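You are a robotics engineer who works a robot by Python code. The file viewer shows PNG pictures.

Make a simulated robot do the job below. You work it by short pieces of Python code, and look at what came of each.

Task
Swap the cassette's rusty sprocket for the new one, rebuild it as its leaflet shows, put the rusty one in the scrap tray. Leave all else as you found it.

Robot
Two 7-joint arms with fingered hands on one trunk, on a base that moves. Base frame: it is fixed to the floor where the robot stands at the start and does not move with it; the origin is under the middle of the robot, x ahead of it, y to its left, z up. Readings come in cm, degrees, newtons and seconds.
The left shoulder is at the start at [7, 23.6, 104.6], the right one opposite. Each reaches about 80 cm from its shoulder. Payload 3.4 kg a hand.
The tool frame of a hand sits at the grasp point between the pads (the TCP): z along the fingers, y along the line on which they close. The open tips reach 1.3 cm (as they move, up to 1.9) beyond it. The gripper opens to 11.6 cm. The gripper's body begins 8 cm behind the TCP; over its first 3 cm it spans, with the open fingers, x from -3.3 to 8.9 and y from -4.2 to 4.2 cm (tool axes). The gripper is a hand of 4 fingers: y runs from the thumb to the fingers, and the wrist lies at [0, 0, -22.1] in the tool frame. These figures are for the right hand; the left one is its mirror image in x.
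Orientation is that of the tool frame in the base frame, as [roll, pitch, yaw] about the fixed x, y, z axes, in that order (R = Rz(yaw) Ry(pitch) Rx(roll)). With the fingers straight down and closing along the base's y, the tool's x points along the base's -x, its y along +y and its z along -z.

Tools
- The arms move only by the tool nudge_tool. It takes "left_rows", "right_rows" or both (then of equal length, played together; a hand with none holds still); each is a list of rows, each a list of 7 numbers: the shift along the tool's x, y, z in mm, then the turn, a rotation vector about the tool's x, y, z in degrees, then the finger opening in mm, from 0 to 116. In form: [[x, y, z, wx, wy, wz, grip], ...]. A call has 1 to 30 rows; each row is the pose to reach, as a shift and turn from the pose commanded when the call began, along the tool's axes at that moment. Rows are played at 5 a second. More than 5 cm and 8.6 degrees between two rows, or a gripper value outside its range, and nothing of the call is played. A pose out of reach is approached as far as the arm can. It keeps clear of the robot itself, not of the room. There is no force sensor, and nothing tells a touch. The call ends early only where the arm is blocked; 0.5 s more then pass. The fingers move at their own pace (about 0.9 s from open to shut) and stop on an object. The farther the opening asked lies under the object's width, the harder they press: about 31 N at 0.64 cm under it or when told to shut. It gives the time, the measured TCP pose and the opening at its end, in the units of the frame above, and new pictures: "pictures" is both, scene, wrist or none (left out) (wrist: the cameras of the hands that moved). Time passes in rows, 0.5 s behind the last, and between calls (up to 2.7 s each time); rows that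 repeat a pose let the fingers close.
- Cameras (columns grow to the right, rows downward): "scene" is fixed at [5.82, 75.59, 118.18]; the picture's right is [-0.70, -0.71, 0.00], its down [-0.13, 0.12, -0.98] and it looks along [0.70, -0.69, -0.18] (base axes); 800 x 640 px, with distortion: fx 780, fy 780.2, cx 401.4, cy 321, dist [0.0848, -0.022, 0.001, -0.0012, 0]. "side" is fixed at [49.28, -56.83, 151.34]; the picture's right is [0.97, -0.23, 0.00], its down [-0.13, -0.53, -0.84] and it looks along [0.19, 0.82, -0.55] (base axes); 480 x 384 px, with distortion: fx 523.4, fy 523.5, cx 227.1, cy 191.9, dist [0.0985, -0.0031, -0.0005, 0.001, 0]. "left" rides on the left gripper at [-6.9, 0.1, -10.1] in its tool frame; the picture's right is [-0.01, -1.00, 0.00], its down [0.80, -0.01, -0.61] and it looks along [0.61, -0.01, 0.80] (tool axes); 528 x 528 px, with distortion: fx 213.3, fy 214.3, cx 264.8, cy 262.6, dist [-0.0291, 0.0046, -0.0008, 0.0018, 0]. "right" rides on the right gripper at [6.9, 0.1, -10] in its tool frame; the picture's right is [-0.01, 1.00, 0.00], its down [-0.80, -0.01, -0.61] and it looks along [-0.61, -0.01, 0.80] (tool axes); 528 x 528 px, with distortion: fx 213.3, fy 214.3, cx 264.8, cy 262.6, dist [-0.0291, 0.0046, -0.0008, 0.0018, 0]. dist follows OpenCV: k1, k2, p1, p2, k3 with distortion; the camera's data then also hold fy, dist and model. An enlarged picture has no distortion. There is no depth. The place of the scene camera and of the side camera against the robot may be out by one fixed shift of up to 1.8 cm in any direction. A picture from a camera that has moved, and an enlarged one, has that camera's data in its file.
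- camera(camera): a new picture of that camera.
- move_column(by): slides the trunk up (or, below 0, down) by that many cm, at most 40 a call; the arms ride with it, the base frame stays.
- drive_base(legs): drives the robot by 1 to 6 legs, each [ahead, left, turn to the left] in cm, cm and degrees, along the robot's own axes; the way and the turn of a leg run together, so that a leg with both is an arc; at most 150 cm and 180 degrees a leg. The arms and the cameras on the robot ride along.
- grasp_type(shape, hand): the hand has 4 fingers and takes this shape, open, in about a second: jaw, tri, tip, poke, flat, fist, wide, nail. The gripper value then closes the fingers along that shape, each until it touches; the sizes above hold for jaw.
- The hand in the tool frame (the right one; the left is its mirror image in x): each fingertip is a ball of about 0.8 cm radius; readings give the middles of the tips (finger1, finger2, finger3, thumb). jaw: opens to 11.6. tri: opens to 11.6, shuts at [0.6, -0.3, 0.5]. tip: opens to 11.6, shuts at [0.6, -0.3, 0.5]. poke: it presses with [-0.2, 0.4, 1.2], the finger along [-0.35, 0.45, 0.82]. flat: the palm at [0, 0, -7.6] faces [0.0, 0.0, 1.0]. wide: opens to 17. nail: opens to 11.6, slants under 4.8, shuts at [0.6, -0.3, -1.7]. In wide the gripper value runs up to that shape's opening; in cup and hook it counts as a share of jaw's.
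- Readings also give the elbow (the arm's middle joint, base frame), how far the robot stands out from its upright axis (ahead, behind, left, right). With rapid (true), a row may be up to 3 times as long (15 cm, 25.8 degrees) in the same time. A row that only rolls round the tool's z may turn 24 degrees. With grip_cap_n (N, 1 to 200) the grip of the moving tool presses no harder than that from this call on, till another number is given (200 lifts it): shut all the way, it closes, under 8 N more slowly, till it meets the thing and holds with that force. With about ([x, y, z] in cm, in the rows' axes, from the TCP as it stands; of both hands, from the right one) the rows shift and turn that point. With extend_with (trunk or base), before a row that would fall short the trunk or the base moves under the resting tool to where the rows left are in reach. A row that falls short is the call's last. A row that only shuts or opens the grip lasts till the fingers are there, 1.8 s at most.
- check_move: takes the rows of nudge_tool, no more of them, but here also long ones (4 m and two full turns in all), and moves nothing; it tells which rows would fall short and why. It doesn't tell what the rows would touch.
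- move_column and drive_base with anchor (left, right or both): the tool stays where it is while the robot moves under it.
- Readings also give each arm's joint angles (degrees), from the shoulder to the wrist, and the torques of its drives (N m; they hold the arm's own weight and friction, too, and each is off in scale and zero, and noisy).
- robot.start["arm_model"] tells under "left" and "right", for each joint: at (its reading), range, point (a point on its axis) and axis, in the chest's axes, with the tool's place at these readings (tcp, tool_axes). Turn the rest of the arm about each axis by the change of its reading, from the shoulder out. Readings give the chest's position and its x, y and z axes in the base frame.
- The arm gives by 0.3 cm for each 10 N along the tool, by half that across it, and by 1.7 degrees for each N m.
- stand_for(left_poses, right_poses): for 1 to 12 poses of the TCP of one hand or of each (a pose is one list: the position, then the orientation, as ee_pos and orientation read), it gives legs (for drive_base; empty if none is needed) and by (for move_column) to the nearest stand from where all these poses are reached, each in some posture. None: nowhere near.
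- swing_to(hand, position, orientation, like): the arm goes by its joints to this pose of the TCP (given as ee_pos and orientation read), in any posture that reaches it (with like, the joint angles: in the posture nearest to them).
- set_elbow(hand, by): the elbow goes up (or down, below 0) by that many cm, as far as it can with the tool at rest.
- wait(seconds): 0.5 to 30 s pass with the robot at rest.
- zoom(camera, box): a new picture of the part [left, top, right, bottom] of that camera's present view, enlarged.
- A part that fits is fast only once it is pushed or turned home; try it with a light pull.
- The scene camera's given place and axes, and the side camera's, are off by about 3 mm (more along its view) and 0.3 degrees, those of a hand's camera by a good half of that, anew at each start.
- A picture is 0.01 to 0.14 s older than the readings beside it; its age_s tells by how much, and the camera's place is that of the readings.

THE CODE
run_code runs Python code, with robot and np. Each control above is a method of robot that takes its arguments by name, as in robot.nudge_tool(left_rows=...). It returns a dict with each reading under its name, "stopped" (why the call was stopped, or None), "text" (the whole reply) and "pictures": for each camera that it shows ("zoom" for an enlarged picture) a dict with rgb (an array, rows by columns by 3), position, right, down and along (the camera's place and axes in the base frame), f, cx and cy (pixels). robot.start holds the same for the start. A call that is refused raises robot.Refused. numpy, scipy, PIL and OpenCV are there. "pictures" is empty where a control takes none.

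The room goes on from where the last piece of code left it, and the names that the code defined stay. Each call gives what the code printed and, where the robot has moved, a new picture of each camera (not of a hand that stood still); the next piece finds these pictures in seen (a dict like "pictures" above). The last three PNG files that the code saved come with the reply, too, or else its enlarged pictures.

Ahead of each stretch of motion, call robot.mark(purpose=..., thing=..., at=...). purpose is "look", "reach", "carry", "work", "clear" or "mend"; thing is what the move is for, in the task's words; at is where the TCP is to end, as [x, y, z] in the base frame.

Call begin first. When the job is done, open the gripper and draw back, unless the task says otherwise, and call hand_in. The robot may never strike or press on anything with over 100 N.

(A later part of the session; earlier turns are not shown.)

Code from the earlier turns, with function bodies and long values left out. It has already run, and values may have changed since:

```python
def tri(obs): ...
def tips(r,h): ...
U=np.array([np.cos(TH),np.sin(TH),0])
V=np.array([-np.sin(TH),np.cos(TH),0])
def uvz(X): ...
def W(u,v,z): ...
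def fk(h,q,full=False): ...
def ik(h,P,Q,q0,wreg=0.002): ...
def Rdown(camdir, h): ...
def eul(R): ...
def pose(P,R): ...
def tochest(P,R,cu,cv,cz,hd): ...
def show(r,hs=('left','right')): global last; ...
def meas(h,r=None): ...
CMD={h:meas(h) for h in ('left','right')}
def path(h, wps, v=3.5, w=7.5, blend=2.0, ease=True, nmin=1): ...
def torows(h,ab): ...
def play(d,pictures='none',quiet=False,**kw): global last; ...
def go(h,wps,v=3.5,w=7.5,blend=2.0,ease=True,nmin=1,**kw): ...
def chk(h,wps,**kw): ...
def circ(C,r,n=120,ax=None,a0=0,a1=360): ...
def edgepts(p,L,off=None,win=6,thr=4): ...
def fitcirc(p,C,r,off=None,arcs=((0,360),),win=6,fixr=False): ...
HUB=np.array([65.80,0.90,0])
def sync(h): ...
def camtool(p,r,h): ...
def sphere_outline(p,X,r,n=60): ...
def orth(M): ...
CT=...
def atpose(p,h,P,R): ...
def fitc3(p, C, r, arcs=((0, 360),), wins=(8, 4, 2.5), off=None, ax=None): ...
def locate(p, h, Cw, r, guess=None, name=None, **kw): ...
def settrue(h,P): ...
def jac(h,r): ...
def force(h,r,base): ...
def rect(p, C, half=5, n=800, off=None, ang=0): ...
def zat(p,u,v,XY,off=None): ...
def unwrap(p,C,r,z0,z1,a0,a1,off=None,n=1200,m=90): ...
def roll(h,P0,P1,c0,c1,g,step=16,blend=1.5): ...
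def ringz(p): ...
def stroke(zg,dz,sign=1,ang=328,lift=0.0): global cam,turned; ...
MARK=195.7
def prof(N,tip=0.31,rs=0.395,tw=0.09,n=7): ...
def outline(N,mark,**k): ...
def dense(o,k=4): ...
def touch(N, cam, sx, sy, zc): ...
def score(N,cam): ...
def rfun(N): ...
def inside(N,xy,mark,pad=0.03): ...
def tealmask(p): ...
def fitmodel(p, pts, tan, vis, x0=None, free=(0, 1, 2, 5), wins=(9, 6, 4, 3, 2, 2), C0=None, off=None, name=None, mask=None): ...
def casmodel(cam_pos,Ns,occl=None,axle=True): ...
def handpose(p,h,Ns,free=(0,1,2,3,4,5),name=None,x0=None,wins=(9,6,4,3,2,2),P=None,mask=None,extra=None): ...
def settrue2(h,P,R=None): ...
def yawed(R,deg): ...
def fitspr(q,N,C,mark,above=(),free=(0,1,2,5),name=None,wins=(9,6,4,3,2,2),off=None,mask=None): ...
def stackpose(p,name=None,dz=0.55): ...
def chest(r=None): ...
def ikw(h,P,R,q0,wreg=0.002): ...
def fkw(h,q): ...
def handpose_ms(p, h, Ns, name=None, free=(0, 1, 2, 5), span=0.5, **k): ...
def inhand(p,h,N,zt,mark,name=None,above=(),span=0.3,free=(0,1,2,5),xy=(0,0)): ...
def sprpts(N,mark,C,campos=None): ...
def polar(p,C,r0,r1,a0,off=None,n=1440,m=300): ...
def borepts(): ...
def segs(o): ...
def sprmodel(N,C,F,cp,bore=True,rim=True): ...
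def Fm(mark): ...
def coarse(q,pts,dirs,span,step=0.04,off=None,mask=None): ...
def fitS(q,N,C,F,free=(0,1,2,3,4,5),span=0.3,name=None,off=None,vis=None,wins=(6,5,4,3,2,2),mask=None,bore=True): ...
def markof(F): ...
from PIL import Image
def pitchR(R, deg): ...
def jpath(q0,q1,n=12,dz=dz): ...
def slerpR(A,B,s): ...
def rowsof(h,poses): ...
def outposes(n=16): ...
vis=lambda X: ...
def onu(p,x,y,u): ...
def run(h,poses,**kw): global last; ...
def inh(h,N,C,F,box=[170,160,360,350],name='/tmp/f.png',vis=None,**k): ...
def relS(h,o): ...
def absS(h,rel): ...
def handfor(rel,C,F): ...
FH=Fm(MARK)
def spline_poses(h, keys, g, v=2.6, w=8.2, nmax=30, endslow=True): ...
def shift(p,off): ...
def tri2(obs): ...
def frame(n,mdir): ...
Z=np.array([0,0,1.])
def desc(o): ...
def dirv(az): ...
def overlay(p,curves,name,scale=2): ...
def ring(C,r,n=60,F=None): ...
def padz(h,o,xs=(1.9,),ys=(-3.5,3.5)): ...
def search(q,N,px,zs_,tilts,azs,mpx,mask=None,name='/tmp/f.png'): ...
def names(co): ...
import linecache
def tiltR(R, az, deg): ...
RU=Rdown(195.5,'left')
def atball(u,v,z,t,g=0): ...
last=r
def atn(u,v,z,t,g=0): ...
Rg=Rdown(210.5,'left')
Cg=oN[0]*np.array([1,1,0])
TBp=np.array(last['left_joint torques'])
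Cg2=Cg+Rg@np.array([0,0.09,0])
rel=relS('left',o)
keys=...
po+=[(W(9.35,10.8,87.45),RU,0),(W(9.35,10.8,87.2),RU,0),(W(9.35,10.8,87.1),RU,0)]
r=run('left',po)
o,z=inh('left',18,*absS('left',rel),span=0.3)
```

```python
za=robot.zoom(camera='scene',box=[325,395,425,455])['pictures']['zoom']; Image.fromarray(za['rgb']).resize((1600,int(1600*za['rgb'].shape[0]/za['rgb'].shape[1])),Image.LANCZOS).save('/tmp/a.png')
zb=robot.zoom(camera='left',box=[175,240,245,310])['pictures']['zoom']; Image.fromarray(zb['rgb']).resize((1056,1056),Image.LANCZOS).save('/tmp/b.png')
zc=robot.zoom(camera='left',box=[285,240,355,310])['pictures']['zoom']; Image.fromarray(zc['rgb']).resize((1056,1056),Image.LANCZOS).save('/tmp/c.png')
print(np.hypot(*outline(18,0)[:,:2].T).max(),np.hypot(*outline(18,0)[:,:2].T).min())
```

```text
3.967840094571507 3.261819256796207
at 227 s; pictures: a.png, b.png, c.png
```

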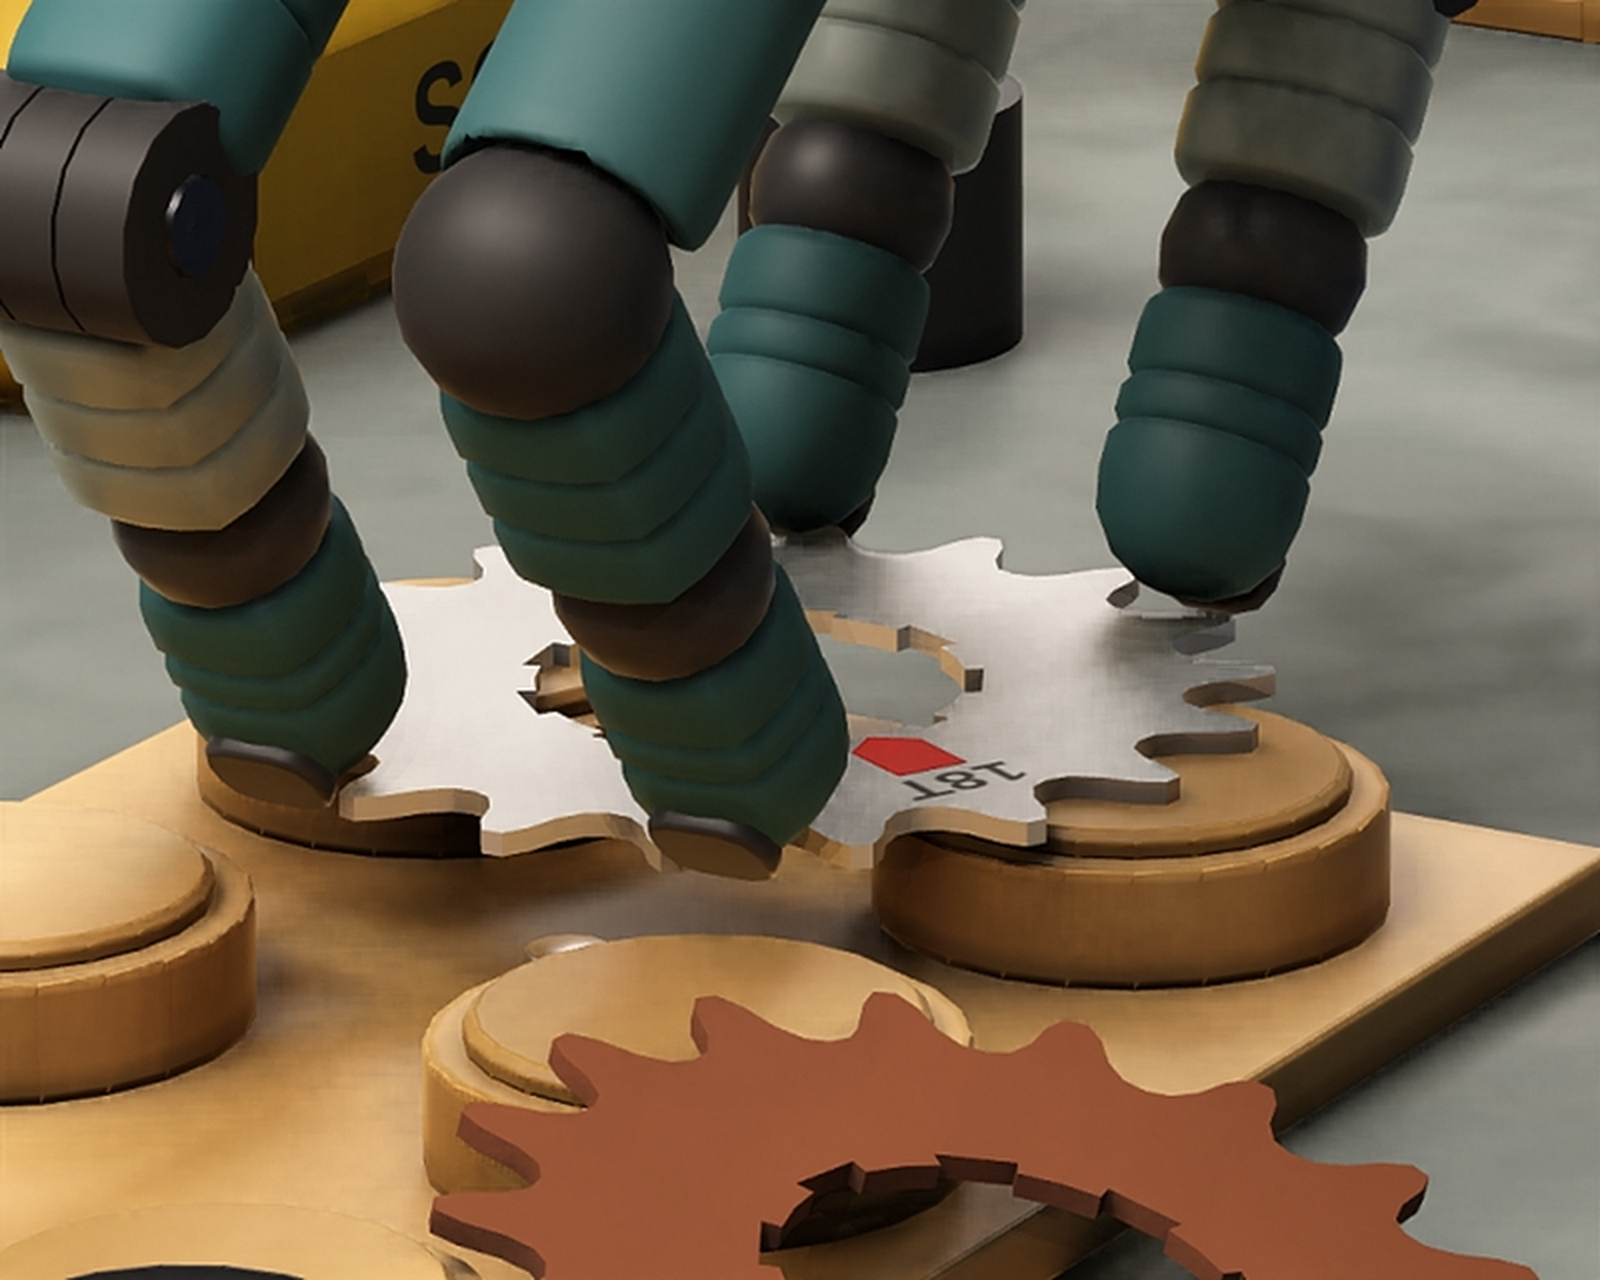

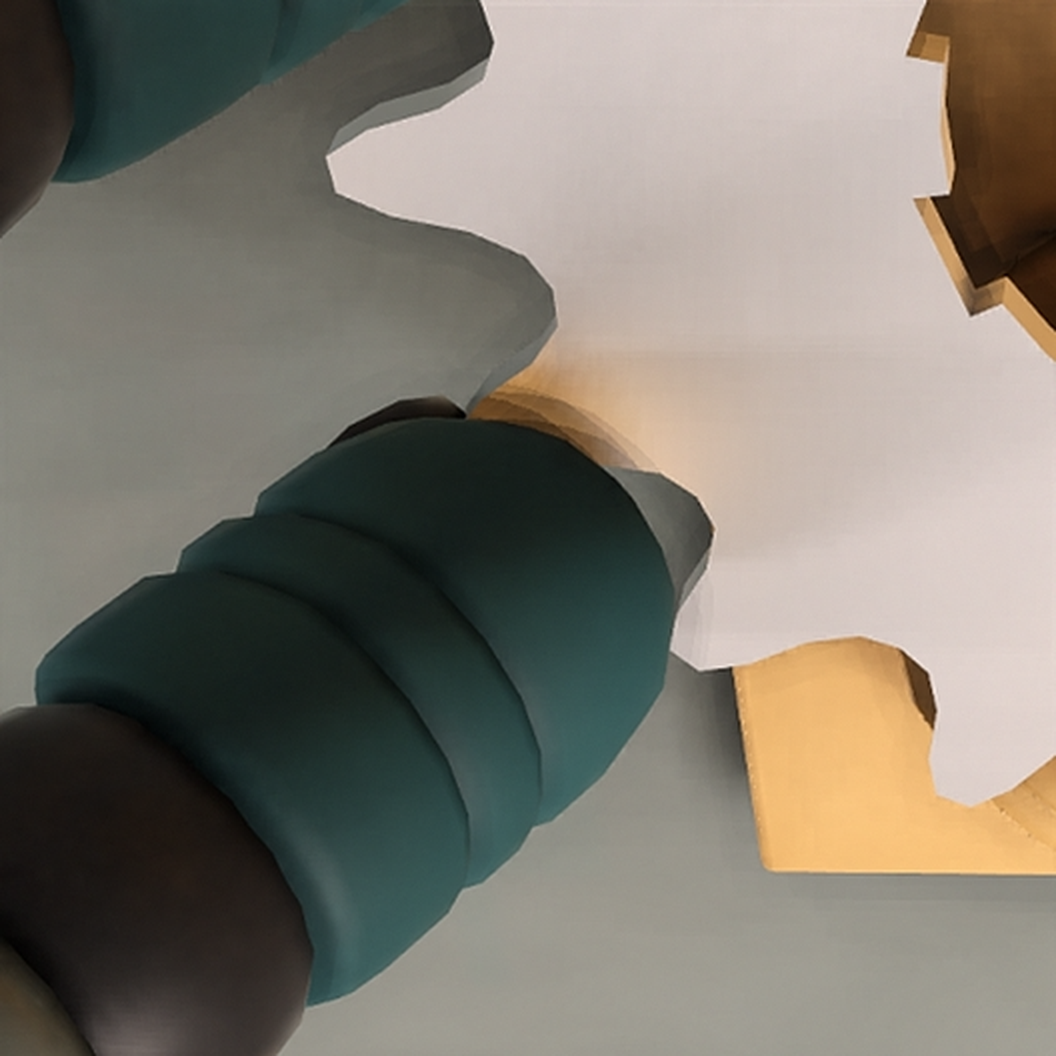

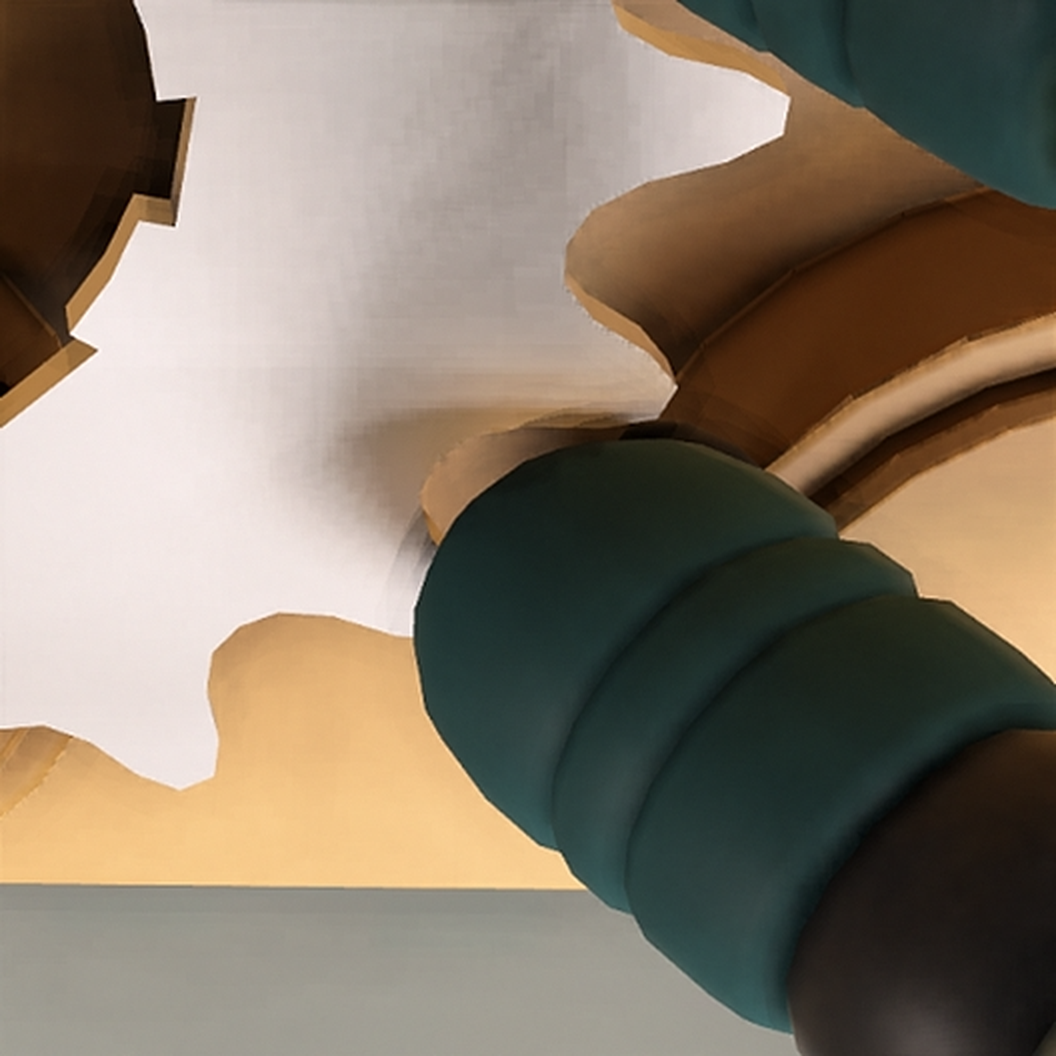

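```python
q=atpose(z,'left',*CMD['left']); Pc,Rc=CMD['left']
cv=[]
for t in last['left_fingertips']:
    t=np.array(t); C=Pc+Rc@t
    d=C-np.array(q['position']); d/=np.linalg.norm(d); a=np.cross(d,Z); a/=np.linalg.norm(a); b=np.cross(d,a)
    cv.append((ring(C,0.8,40,np.c_[a,b,d]),(255,0,0)))
    cv.append((np.array([Pc+Rc@(t+[x,0,0.9]) for x in np.linspace(-.5,.5,11)]),(255,255,0)))
cv.append((ring(o[0],3.66,90,o[1]),(0,0,255)))
cv.append((np.array([Pc+Rc@np.array([x,y,-0.17]) for x in (-1.9,0,1.9) for y in np.linspace(-4,4,17)]),(0,255,0)))
overlay(q,cv,'/tmp/f.png')
print(CT['left'] if isinstance(CT,dict) else CT)
```

```text
(array([ -6.551,   0.136, -10.059]), array([[-0.011, -1.   ,  0.001],
       [ 0.795, -0.009, -0.607],
       [ 0.607, -0.006,  0.795]]))
at 227 s; pictures: f.png
```

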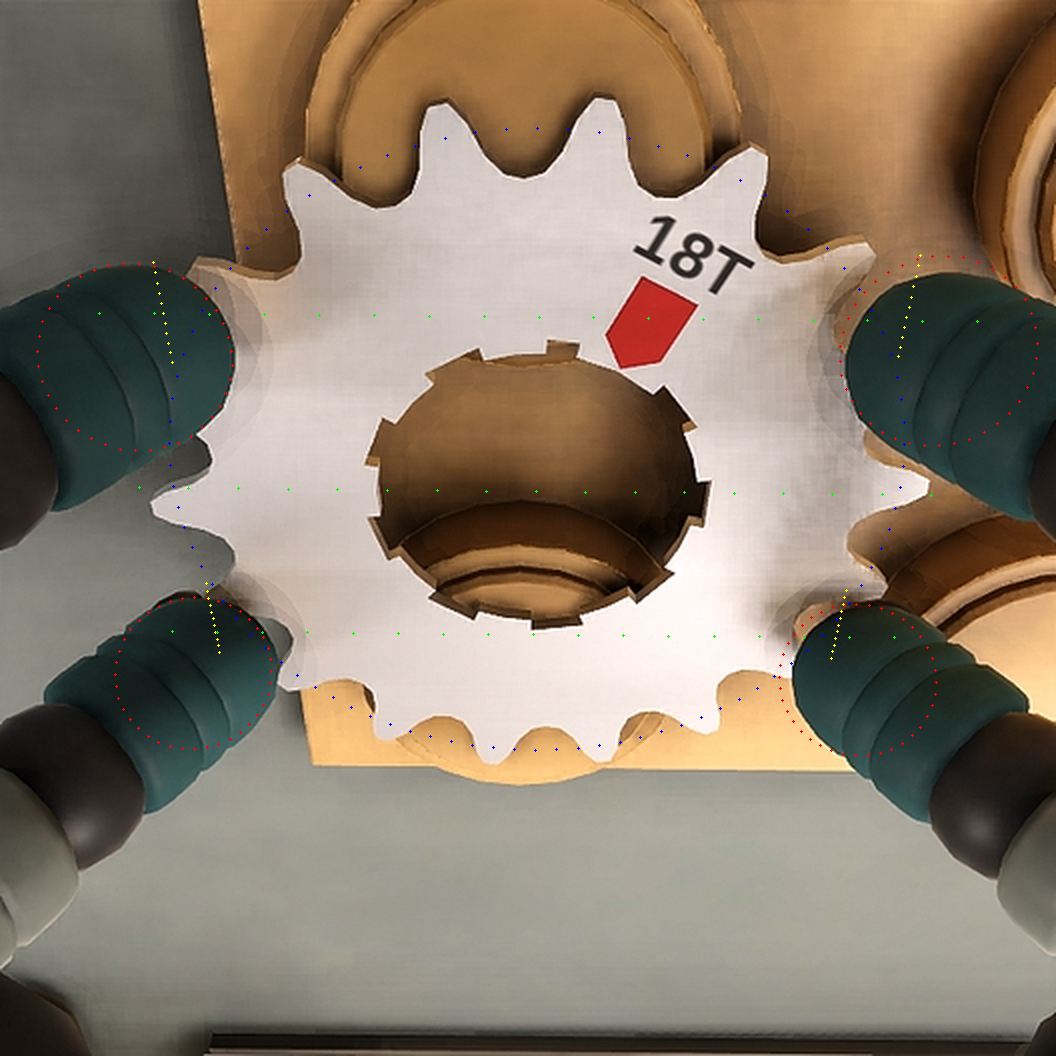

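```python
C0=W(9.35,10.8,0)+RU@np.array([0.06,0,0])
Rg=Rdown(198.2,'left')
robot.mark(purpose='mend',thing='new sprocket',at=[float(x) for x in C0+87.4*Z])
Cb=W(9.35,10.8,0)
po=[(Cb+87.55*Z,RU,0),(Cb+87.8*Z,RU,60),(Cb+88.1*Z,RU,60),(C0+88.15*Z,Rg,60),(C0+88.0*Z,Rg,60)]
r=run('left',po)
TBq=np.array(r['left_joint torques'])
o,z=inh('left',18,o[0]+0.55*Z,o[1],span=0.4)
print(np.degrees(np.arctan2(-(CMD['left'][1].T@o[1][:,0])[1],-(CMD['left'][1].T@o[1][:,0])[0])))
```

```text
t 228.6 stopped None uvz [ 9.4  10.88 88.07] cmd [ 9.41 10.8  88.  ] w 5.99 
 tips [[-1.91, 3.86, -0.64], [1.94, 3.73, -0.73], [1.88, -3.83, -0.55], [-1.9, -3.78, -0.64]] 
 q [53.2, 17.1, -83.5, 73.1, 57.2, -75.6, -28.2] tq [10.99, -0.24, 4.37, 2.28, 0.03, -0.03, 0.03]
in tool frame [0.073 0.026 0.137] normal [ 0.002  0.002 -1.   ] mark [-0.865 -0.501 -0.003] (0.25, 658)
30.073875152630286
at 229 s; pictures: scene, left, side, f.png
```

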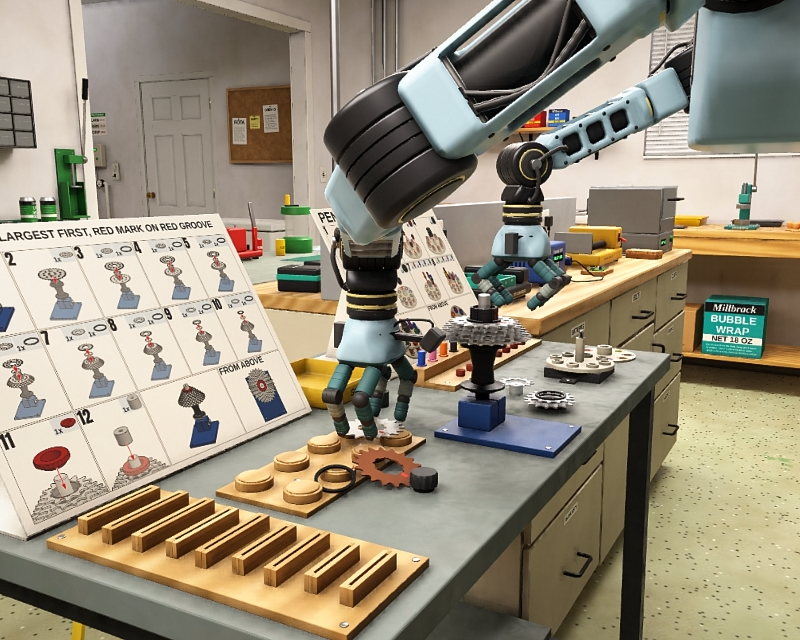

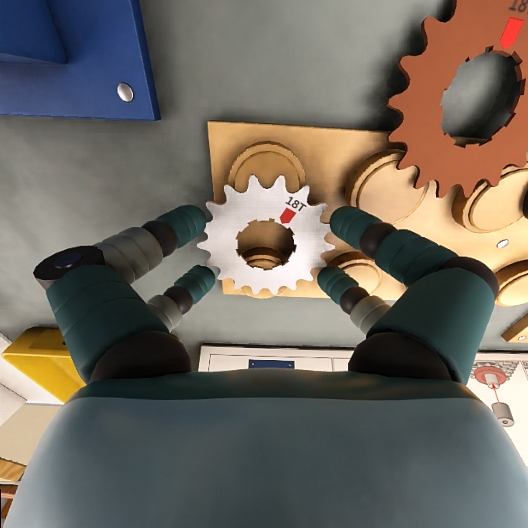

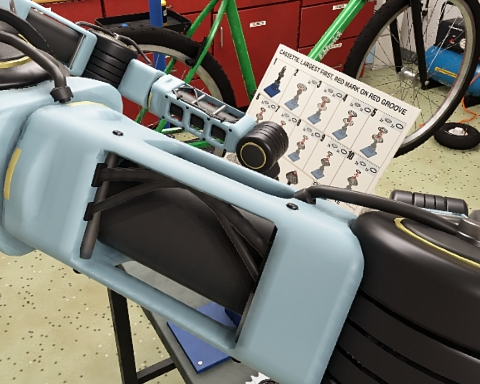

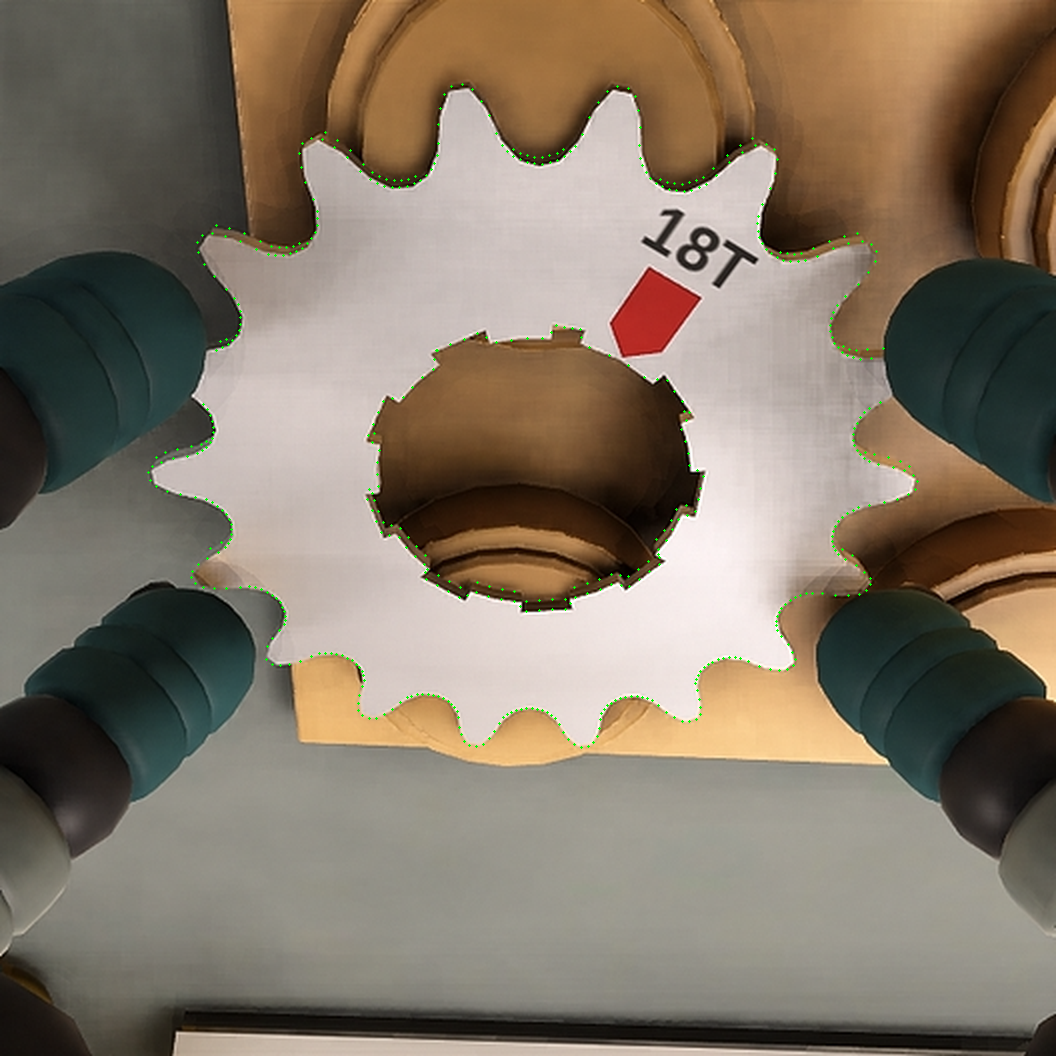

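```python
C1=C0+Rg@np.array([0.06,0.02,0])
po=[(C1+87.75*Z,Rg,60),(C1+87.5*Z,Rg,60),(C1+87.35*Z,Rg,60),(C1+87.3*Z,Rg,0),(C1+87.2*Z,Rg,0),(C1+87.2*Z,Rg,0),(C1+87.2*Z,Rg,0)]
r=run('left',po,grip_cap_n=10)
print(force('left',r,TBq))
o,z=inh('left',18,o[0]-0.35*Z,o[1],span=0.4)
```

```text
t 230.5 stopped None uvz [ 9.68 10.83 87.6 ] cmd [ 9.47 10.78 87.2 ] w 5.64 
 tips [[-1.95, 3.3, -1.02], [1.82, 3.31, -0.96], [1.91, -3.59, -0.8], [-1.95, -3.59, -0.87]] 
 q [53.0, 16.3, -83.6, 71.5, 57.0, -75.1, -28.8] tq [7.27, -0.45, 1.72, 1.15, 0.37, 0.3, -0.01]
[ 0.28 -1.9  -9.96 -0.03  0.04 -0.04]
in tool frame [-0.024 -0.248 -0.237] normal [ 0.004 -0.02  -1.   ] mark [-0.864 -0.504  0.006] (0.25, 587)
at 231 s; pictures: scene, left, side, f.png
```

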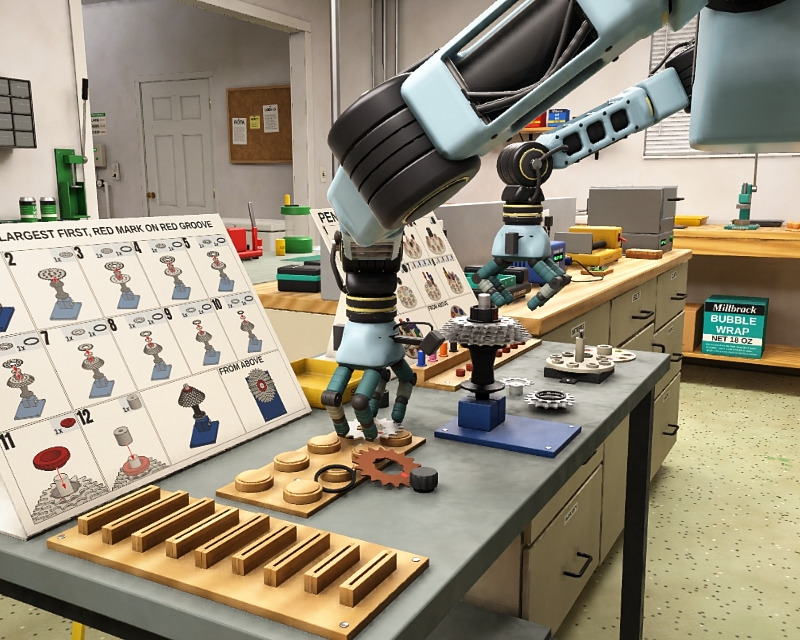

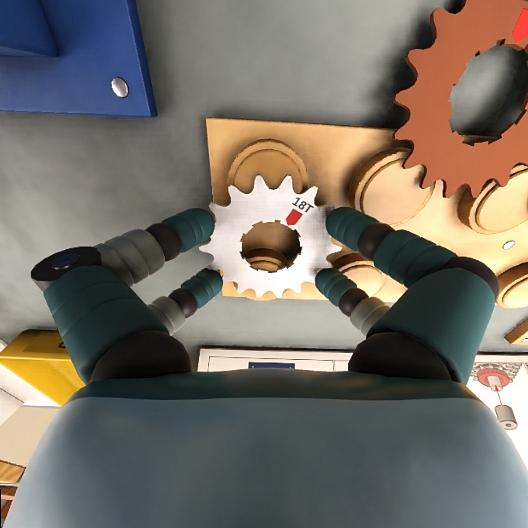

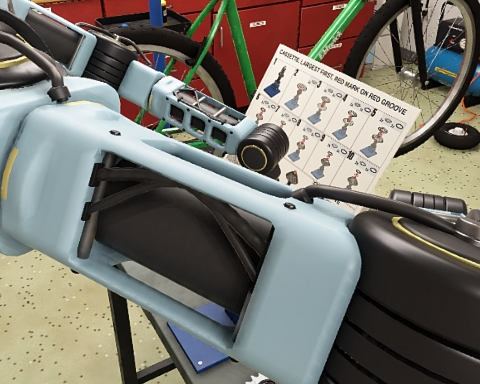

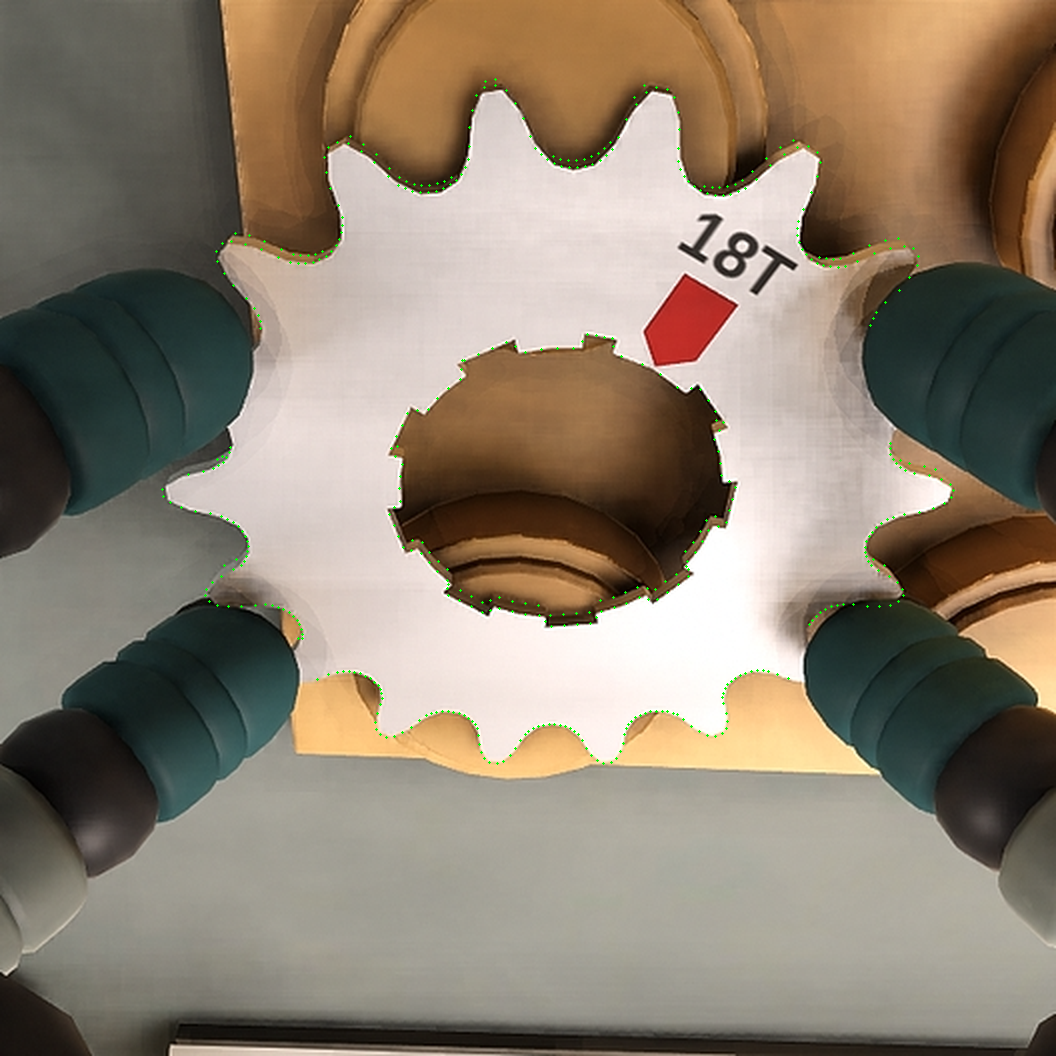

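```python
rel=relS('left',o)
po=[(C1+87.25*Z,Rg,0),(C1+87.3*Z,Rg,0),(C1+87.4*Z,Rg,0),(C1+87.45*Z,Rg,0)]
r=run('left',po,grip_cap_n=16)
print(force('left',r,TBq))
o,z=inh('left',18,*absS('left',rel),span=0.4)
```

```text
t 231.6 stopped None uvz [ 9.63 10.83 87.59] cmd [ 9.47 10.78 87.45] w 5.6 
 tips [[-1.95, 3.3, -1.02], [1.82, 3.31, -0.96], [1.91, -3.59, -0.8], [-1.87, -3.4, -0.84]] 
 q [53.0, 16.5, -83.5, 71.8, 57.0, -75.1, -28.7] tq [9.19, 0.0, 3.17, 1.69, 0.24, -0.08, 0.02]
[-0.67 -0.33 -3.95 -0.03  0.02 -0.01]
in tool frame [-0.019 -0.268 -0.263] normal [ 0.006 -0.024 -1.   ] mark [-0.862 -0.507  0.007] (0.25, 576)
at 232 s; pictures: scene, side, f.png
```

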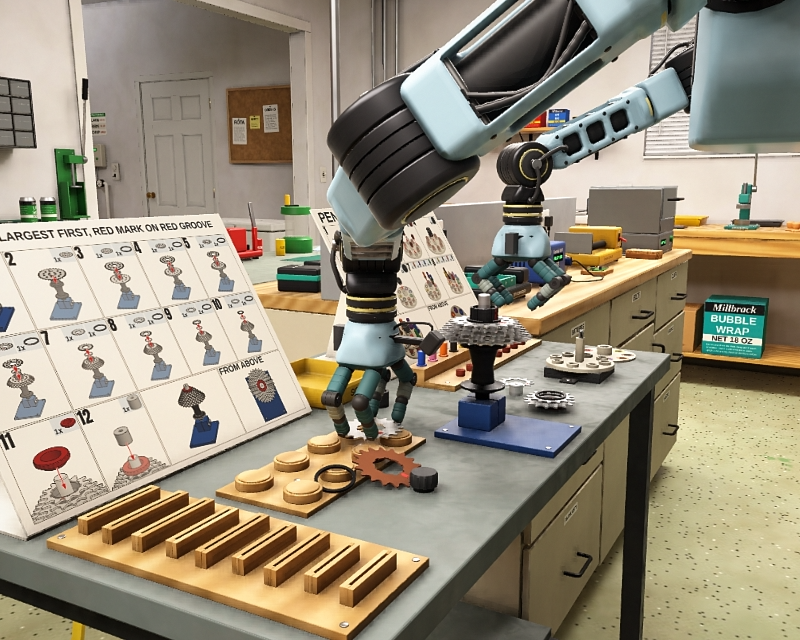

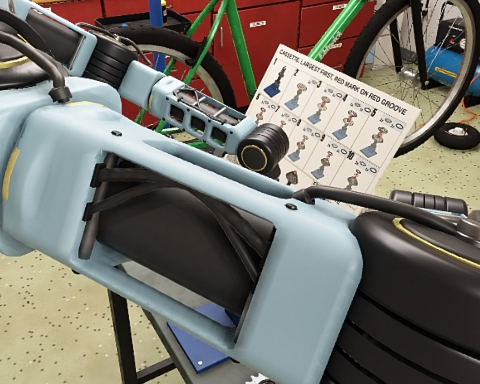

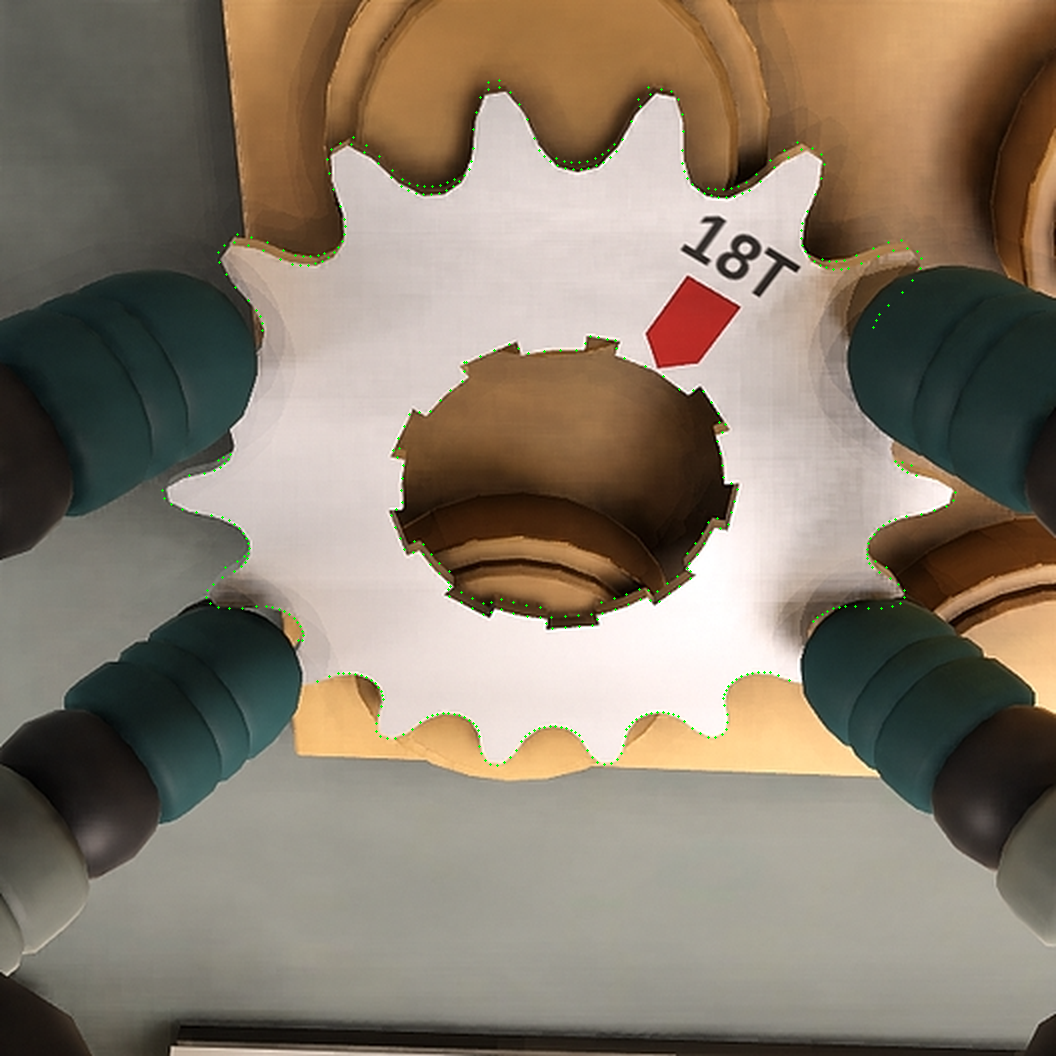

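```python
rel=relS('left',o)
PH,RH=handfor(rel,np.array([HUB[0],HUB[1],104.2]),FH)
offL=np.array([0.166,-0.023,-0.06])   # true minus commanded, seen at the hub before
PH=PH-offL
keys=[(C1+88.6*Z,Rg),(W(9.3,11,93),Rg),(W(8,10,100.5),slerpR(Rg,RH,0.25)),(W(4.3,5.6,105.6),slerpR(Rg,RH,0.7)),(W(0.9,1.2,105.6),RH),(PH,RH)]
po=[(C1+87.6*Z,Rg,0),(C1+88.0*Z,Rg,0)]
sv=CMD['left']; CMD['left']=(C1+88.0*Z,Rg)
po+=spline_poses('left',keys[1:],0,v=2.6); CMD['left']=sv
print(len(po),[np.round(uvz(p[0]),1).tolist() for p in po])
c=robot.check_move(left_rows=rowsof('left',po))['text']; print(c[:60])
robot.mark(purpose='carry',thing='new sprocket',at=[float(x) for x in PH])
if c.startswith('every'):
    r=run('left',po,grip_cap_n=11)
    o,z=inh('left',18,*absS('left',rel),span=0.3)
```

```text
15 [[9.5, 10.8, 87.6], [9.5, 10.8, 88.0], [9.4, 10.9, 90.4], [9.3, 11.0, 92.8], [9.1, 11.0, 95.2], [8.8, 10.7, 97.6], [8.2, 10.2, 99.9], [7.4, 9.3, 102.0], [6.3, 8.0, 103.7], [5.0, 6.5, 105.1], [3.6, 4.8, 106.0], [2.1, 2.9, 106.2], [0.9, 1.2, 105.6], [0.3, 0.4, 104.7], [-0.0, -0.2, 104.0]]
every row is in reach
left fingertips at the last pose, as n
t 235.0 stopped None uvz [  0.16  -0.23 104.04] cmd [ -0.    -0.15 103.99] w 5.59 
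 tips [[-1.97, 3.22, -1.03], [1.86, 3.19, -1.04], [1.81, -3.62, -0.63], [-1.87, -3.4, -0.84]] 
 q [62.5, 6.1, -80.0, 95.3, 63.2, -99.9, 26.2] tq [10.23, -2.26, 5.11, 1.93, 0.03, -0.01, 0.02]
in tool frame [-0.049 -0.328 -0.251] normal [ 0.001 -0.037 -0.999] mark [-0.867 -0.497  0.017] (0.26, 580)
at 235 s; pictures: scene, left, side, f.png
```

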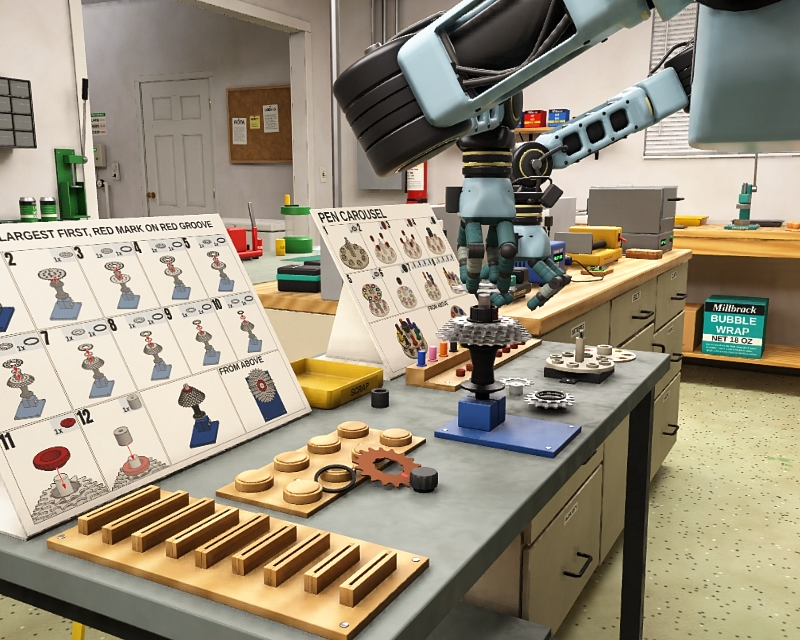

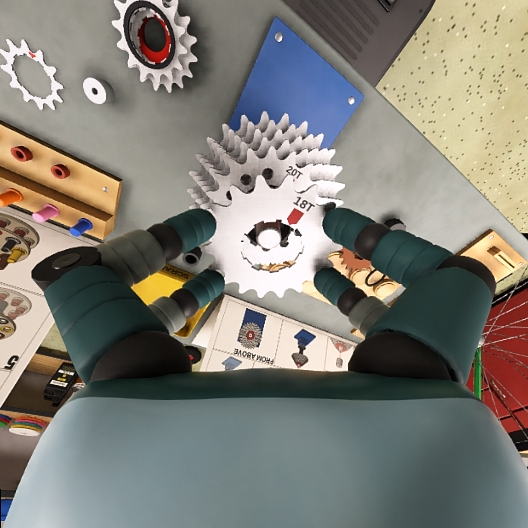

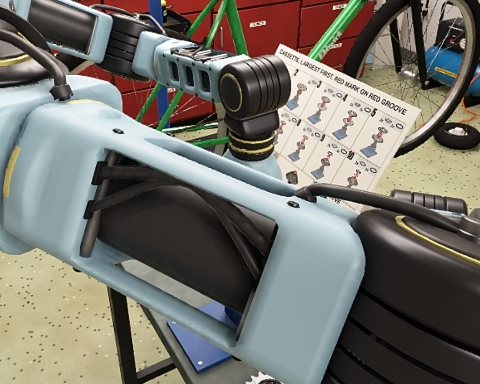

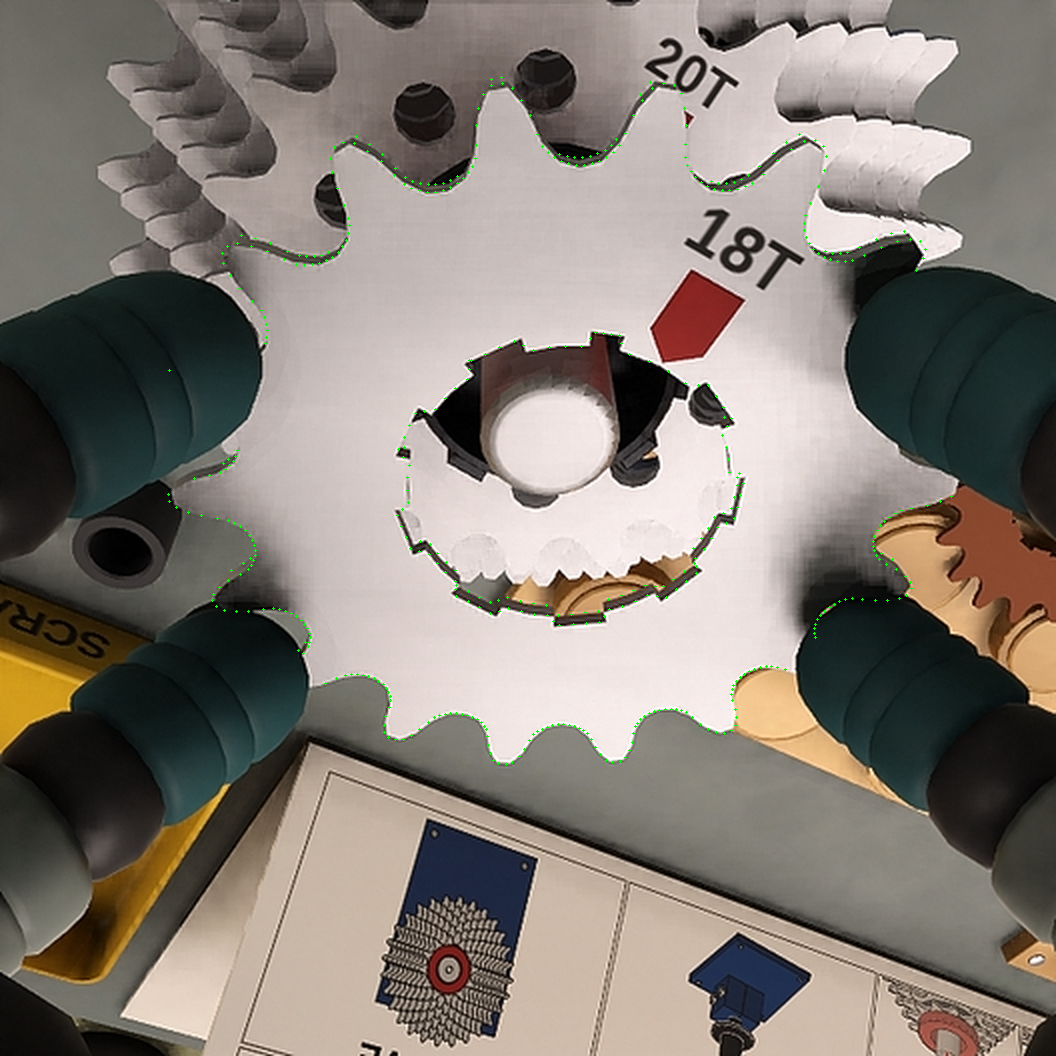

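```python
def srcof(f):
    L=linecache.getlines(f.__code__.co_filename); i=f.__code__.co_firstlineno-1; j=i+1
    while j<len(L) and (L[j].startswith(' ') or L[j].strip()==''): j+=1
    return ''.join(L[i:j])
for f in (handpose,handpose_ms,casmodel,atpose,outline,borepts): print(srcof(f))
```

```text
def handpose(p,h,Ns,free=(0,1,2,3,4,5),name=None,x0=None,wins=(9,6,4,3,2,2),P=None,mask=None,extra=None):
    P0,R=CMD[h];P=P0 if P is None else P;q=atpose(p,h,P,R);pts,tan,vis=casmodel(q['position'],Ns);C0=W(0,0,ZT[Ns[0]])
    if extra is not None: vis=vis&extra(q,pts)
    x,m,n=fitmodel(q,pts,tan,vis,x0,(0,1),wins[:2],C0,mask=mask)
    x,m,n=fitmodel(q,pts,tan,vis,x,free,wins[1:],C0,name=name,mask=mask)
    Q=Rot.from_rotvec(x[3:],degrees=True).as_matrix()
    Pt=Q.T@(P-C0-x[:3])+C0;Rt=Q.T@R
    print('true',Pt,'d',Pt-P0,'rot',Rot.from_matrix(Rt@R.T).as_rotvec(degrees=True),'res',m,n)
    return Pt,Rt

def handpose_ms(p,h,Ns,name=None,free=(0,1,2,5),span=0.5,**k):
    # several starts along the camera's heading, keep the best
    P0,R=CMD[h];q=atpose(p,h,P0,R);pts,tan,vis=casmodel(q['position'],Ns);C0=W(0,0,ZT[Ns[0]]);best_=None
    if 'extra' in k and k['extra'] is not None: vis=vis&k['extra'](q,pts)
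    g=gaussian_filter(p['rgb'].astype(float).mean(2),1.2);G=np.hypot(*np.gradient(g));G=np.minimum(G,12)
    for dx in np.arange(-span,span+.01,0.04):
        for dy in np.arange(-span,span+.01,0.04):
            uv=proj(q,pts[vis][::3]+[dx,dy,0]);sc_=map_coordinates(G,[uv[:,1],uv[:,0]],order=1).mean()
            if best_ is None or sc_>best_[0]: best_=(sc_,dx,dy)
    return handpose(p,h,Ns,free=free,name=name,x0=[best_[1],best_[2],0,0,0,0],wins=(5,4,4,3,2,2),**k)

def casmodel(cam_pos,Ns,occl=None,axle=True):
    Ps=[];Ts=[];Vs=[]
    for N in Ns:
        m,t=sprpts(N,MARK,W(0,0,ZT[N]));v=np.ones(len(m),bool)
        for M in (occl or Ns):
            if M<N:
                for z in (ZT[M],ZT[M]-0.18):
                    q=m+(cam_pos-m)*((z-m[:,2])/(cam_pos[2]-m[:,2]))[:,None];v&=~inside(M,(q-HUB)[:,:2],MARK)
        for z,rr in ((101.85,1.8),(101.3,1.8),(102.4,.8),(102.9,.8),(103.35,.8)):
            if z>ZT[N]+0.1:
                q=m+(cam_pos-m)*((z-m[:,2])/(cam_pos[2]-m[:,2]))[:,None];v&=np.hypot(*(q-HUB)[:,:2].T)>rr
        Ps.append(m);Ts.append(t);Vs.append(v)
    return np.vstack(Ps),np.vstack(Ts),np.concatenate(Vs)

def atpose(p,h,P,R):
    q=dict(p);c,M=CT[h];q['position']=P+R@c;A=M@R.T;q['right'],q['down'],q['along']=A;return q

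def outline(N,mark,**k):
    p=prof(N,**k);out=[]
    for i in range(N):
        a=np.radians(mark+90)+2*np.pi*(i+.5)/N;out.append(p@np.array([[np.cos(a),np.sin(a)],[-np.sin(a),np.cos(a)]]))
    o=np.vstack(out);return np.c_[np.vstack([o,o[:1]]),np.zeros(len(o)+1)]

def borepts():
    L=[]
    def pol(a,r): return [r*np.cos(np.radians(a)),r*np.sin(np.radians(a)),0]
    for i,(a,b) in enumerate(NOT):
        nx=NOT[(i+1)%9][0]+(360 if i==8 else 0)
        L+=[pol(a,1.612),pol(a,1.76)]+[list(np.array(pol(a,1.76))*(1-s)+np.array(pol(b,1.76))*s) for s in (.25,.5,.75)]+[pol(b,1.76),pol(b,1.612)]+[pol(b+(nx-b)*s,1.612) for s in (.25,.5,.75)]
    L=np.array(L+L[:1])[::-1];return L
at 235 s; pictures: none, as the robot has not moved
```

```python
def hidden_by(C,F,rad):
    def f(q,pts):
        cp=np.array(q['position']); n=F[:,2]; d=pts-cp
        X=cp+d*(((C-cp)@n)/(d@n))[:,None]
        return np.linalg.norm(X-C,axis=1)>rad
    return f
def RT(N): return np.hypot(*outline(N,0)[:,:2].T).max()
def align(h,N,Ns,rel,box=[160,100,375,315],span=0.3,free=(0,1,2,5),quiet=False):
    z=robot.zoom(camera=h,box=box)['pictures']['zoom']; q=atpose(z,h,*CMD[h]); m=tealmask(z)
    o=fitS(q,N,*absS(h,rel),span=0.2,mask=m,name='/tmp/f.png'); rel=relS(h,o)
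    Pt,Rt=handpose_ms(z,h,Ns,name='/tmp/f2.png',span=span,free=free,extra=hidden_by(o[0],o[1],RT(N)+0.12),mask=m)
    Ct=Pt+Rt@rel[0]; Ft=Rt@rel[1]
    print('rel',np.round(rel[0],3),np.round(rel[1][:,2],3),o[2:])
    print('part true uvz',np.round(uvz(Ct),3),'mark err %.2f'%(markof(Ft)-MARK),'tilt',np.round(np.degrees([Ft[:,2]@U,Ft[:,2]@V]),2))
    return rel,(Pt,Rt),z
def cmdfor(h,rel,true,C,F):
    # commanded pose that brings the held part to C,F, given the true pose of the present command
    P,R=handfor(rel,C,F); Pc,Rc=CMD[h]; Pt,Rt=true
    return P+(Pc-Pt),(Rc@Rt.T)@R
rel=relS('left',o)
rel,tr,z=align('left',18,[20,22,24,26,28],rel)
qt=atpose(z,'left',*tr)
overlay(qt,[(ring(W(0,0,103.35),0.68),(255,0,0)),(ring(W(0,0,101.89),1.55),(0,255,0))],'/tmp/f.png')
```

```text
true [ 65.96    0.856 103.993] d [0.123 0.1   0.002] rot [-0.    0.   -0.08] res 0.48 848
rel [-0.052 -0.325 -0.252] [ 0.003 -0.037 -0.999] (0.25, 584)
part true uvz [ -0.07   0.16 104.25] mark err 0.49 tilt [-0.55  0.58]
at 235 s; pictures: f2.png, f.png
```

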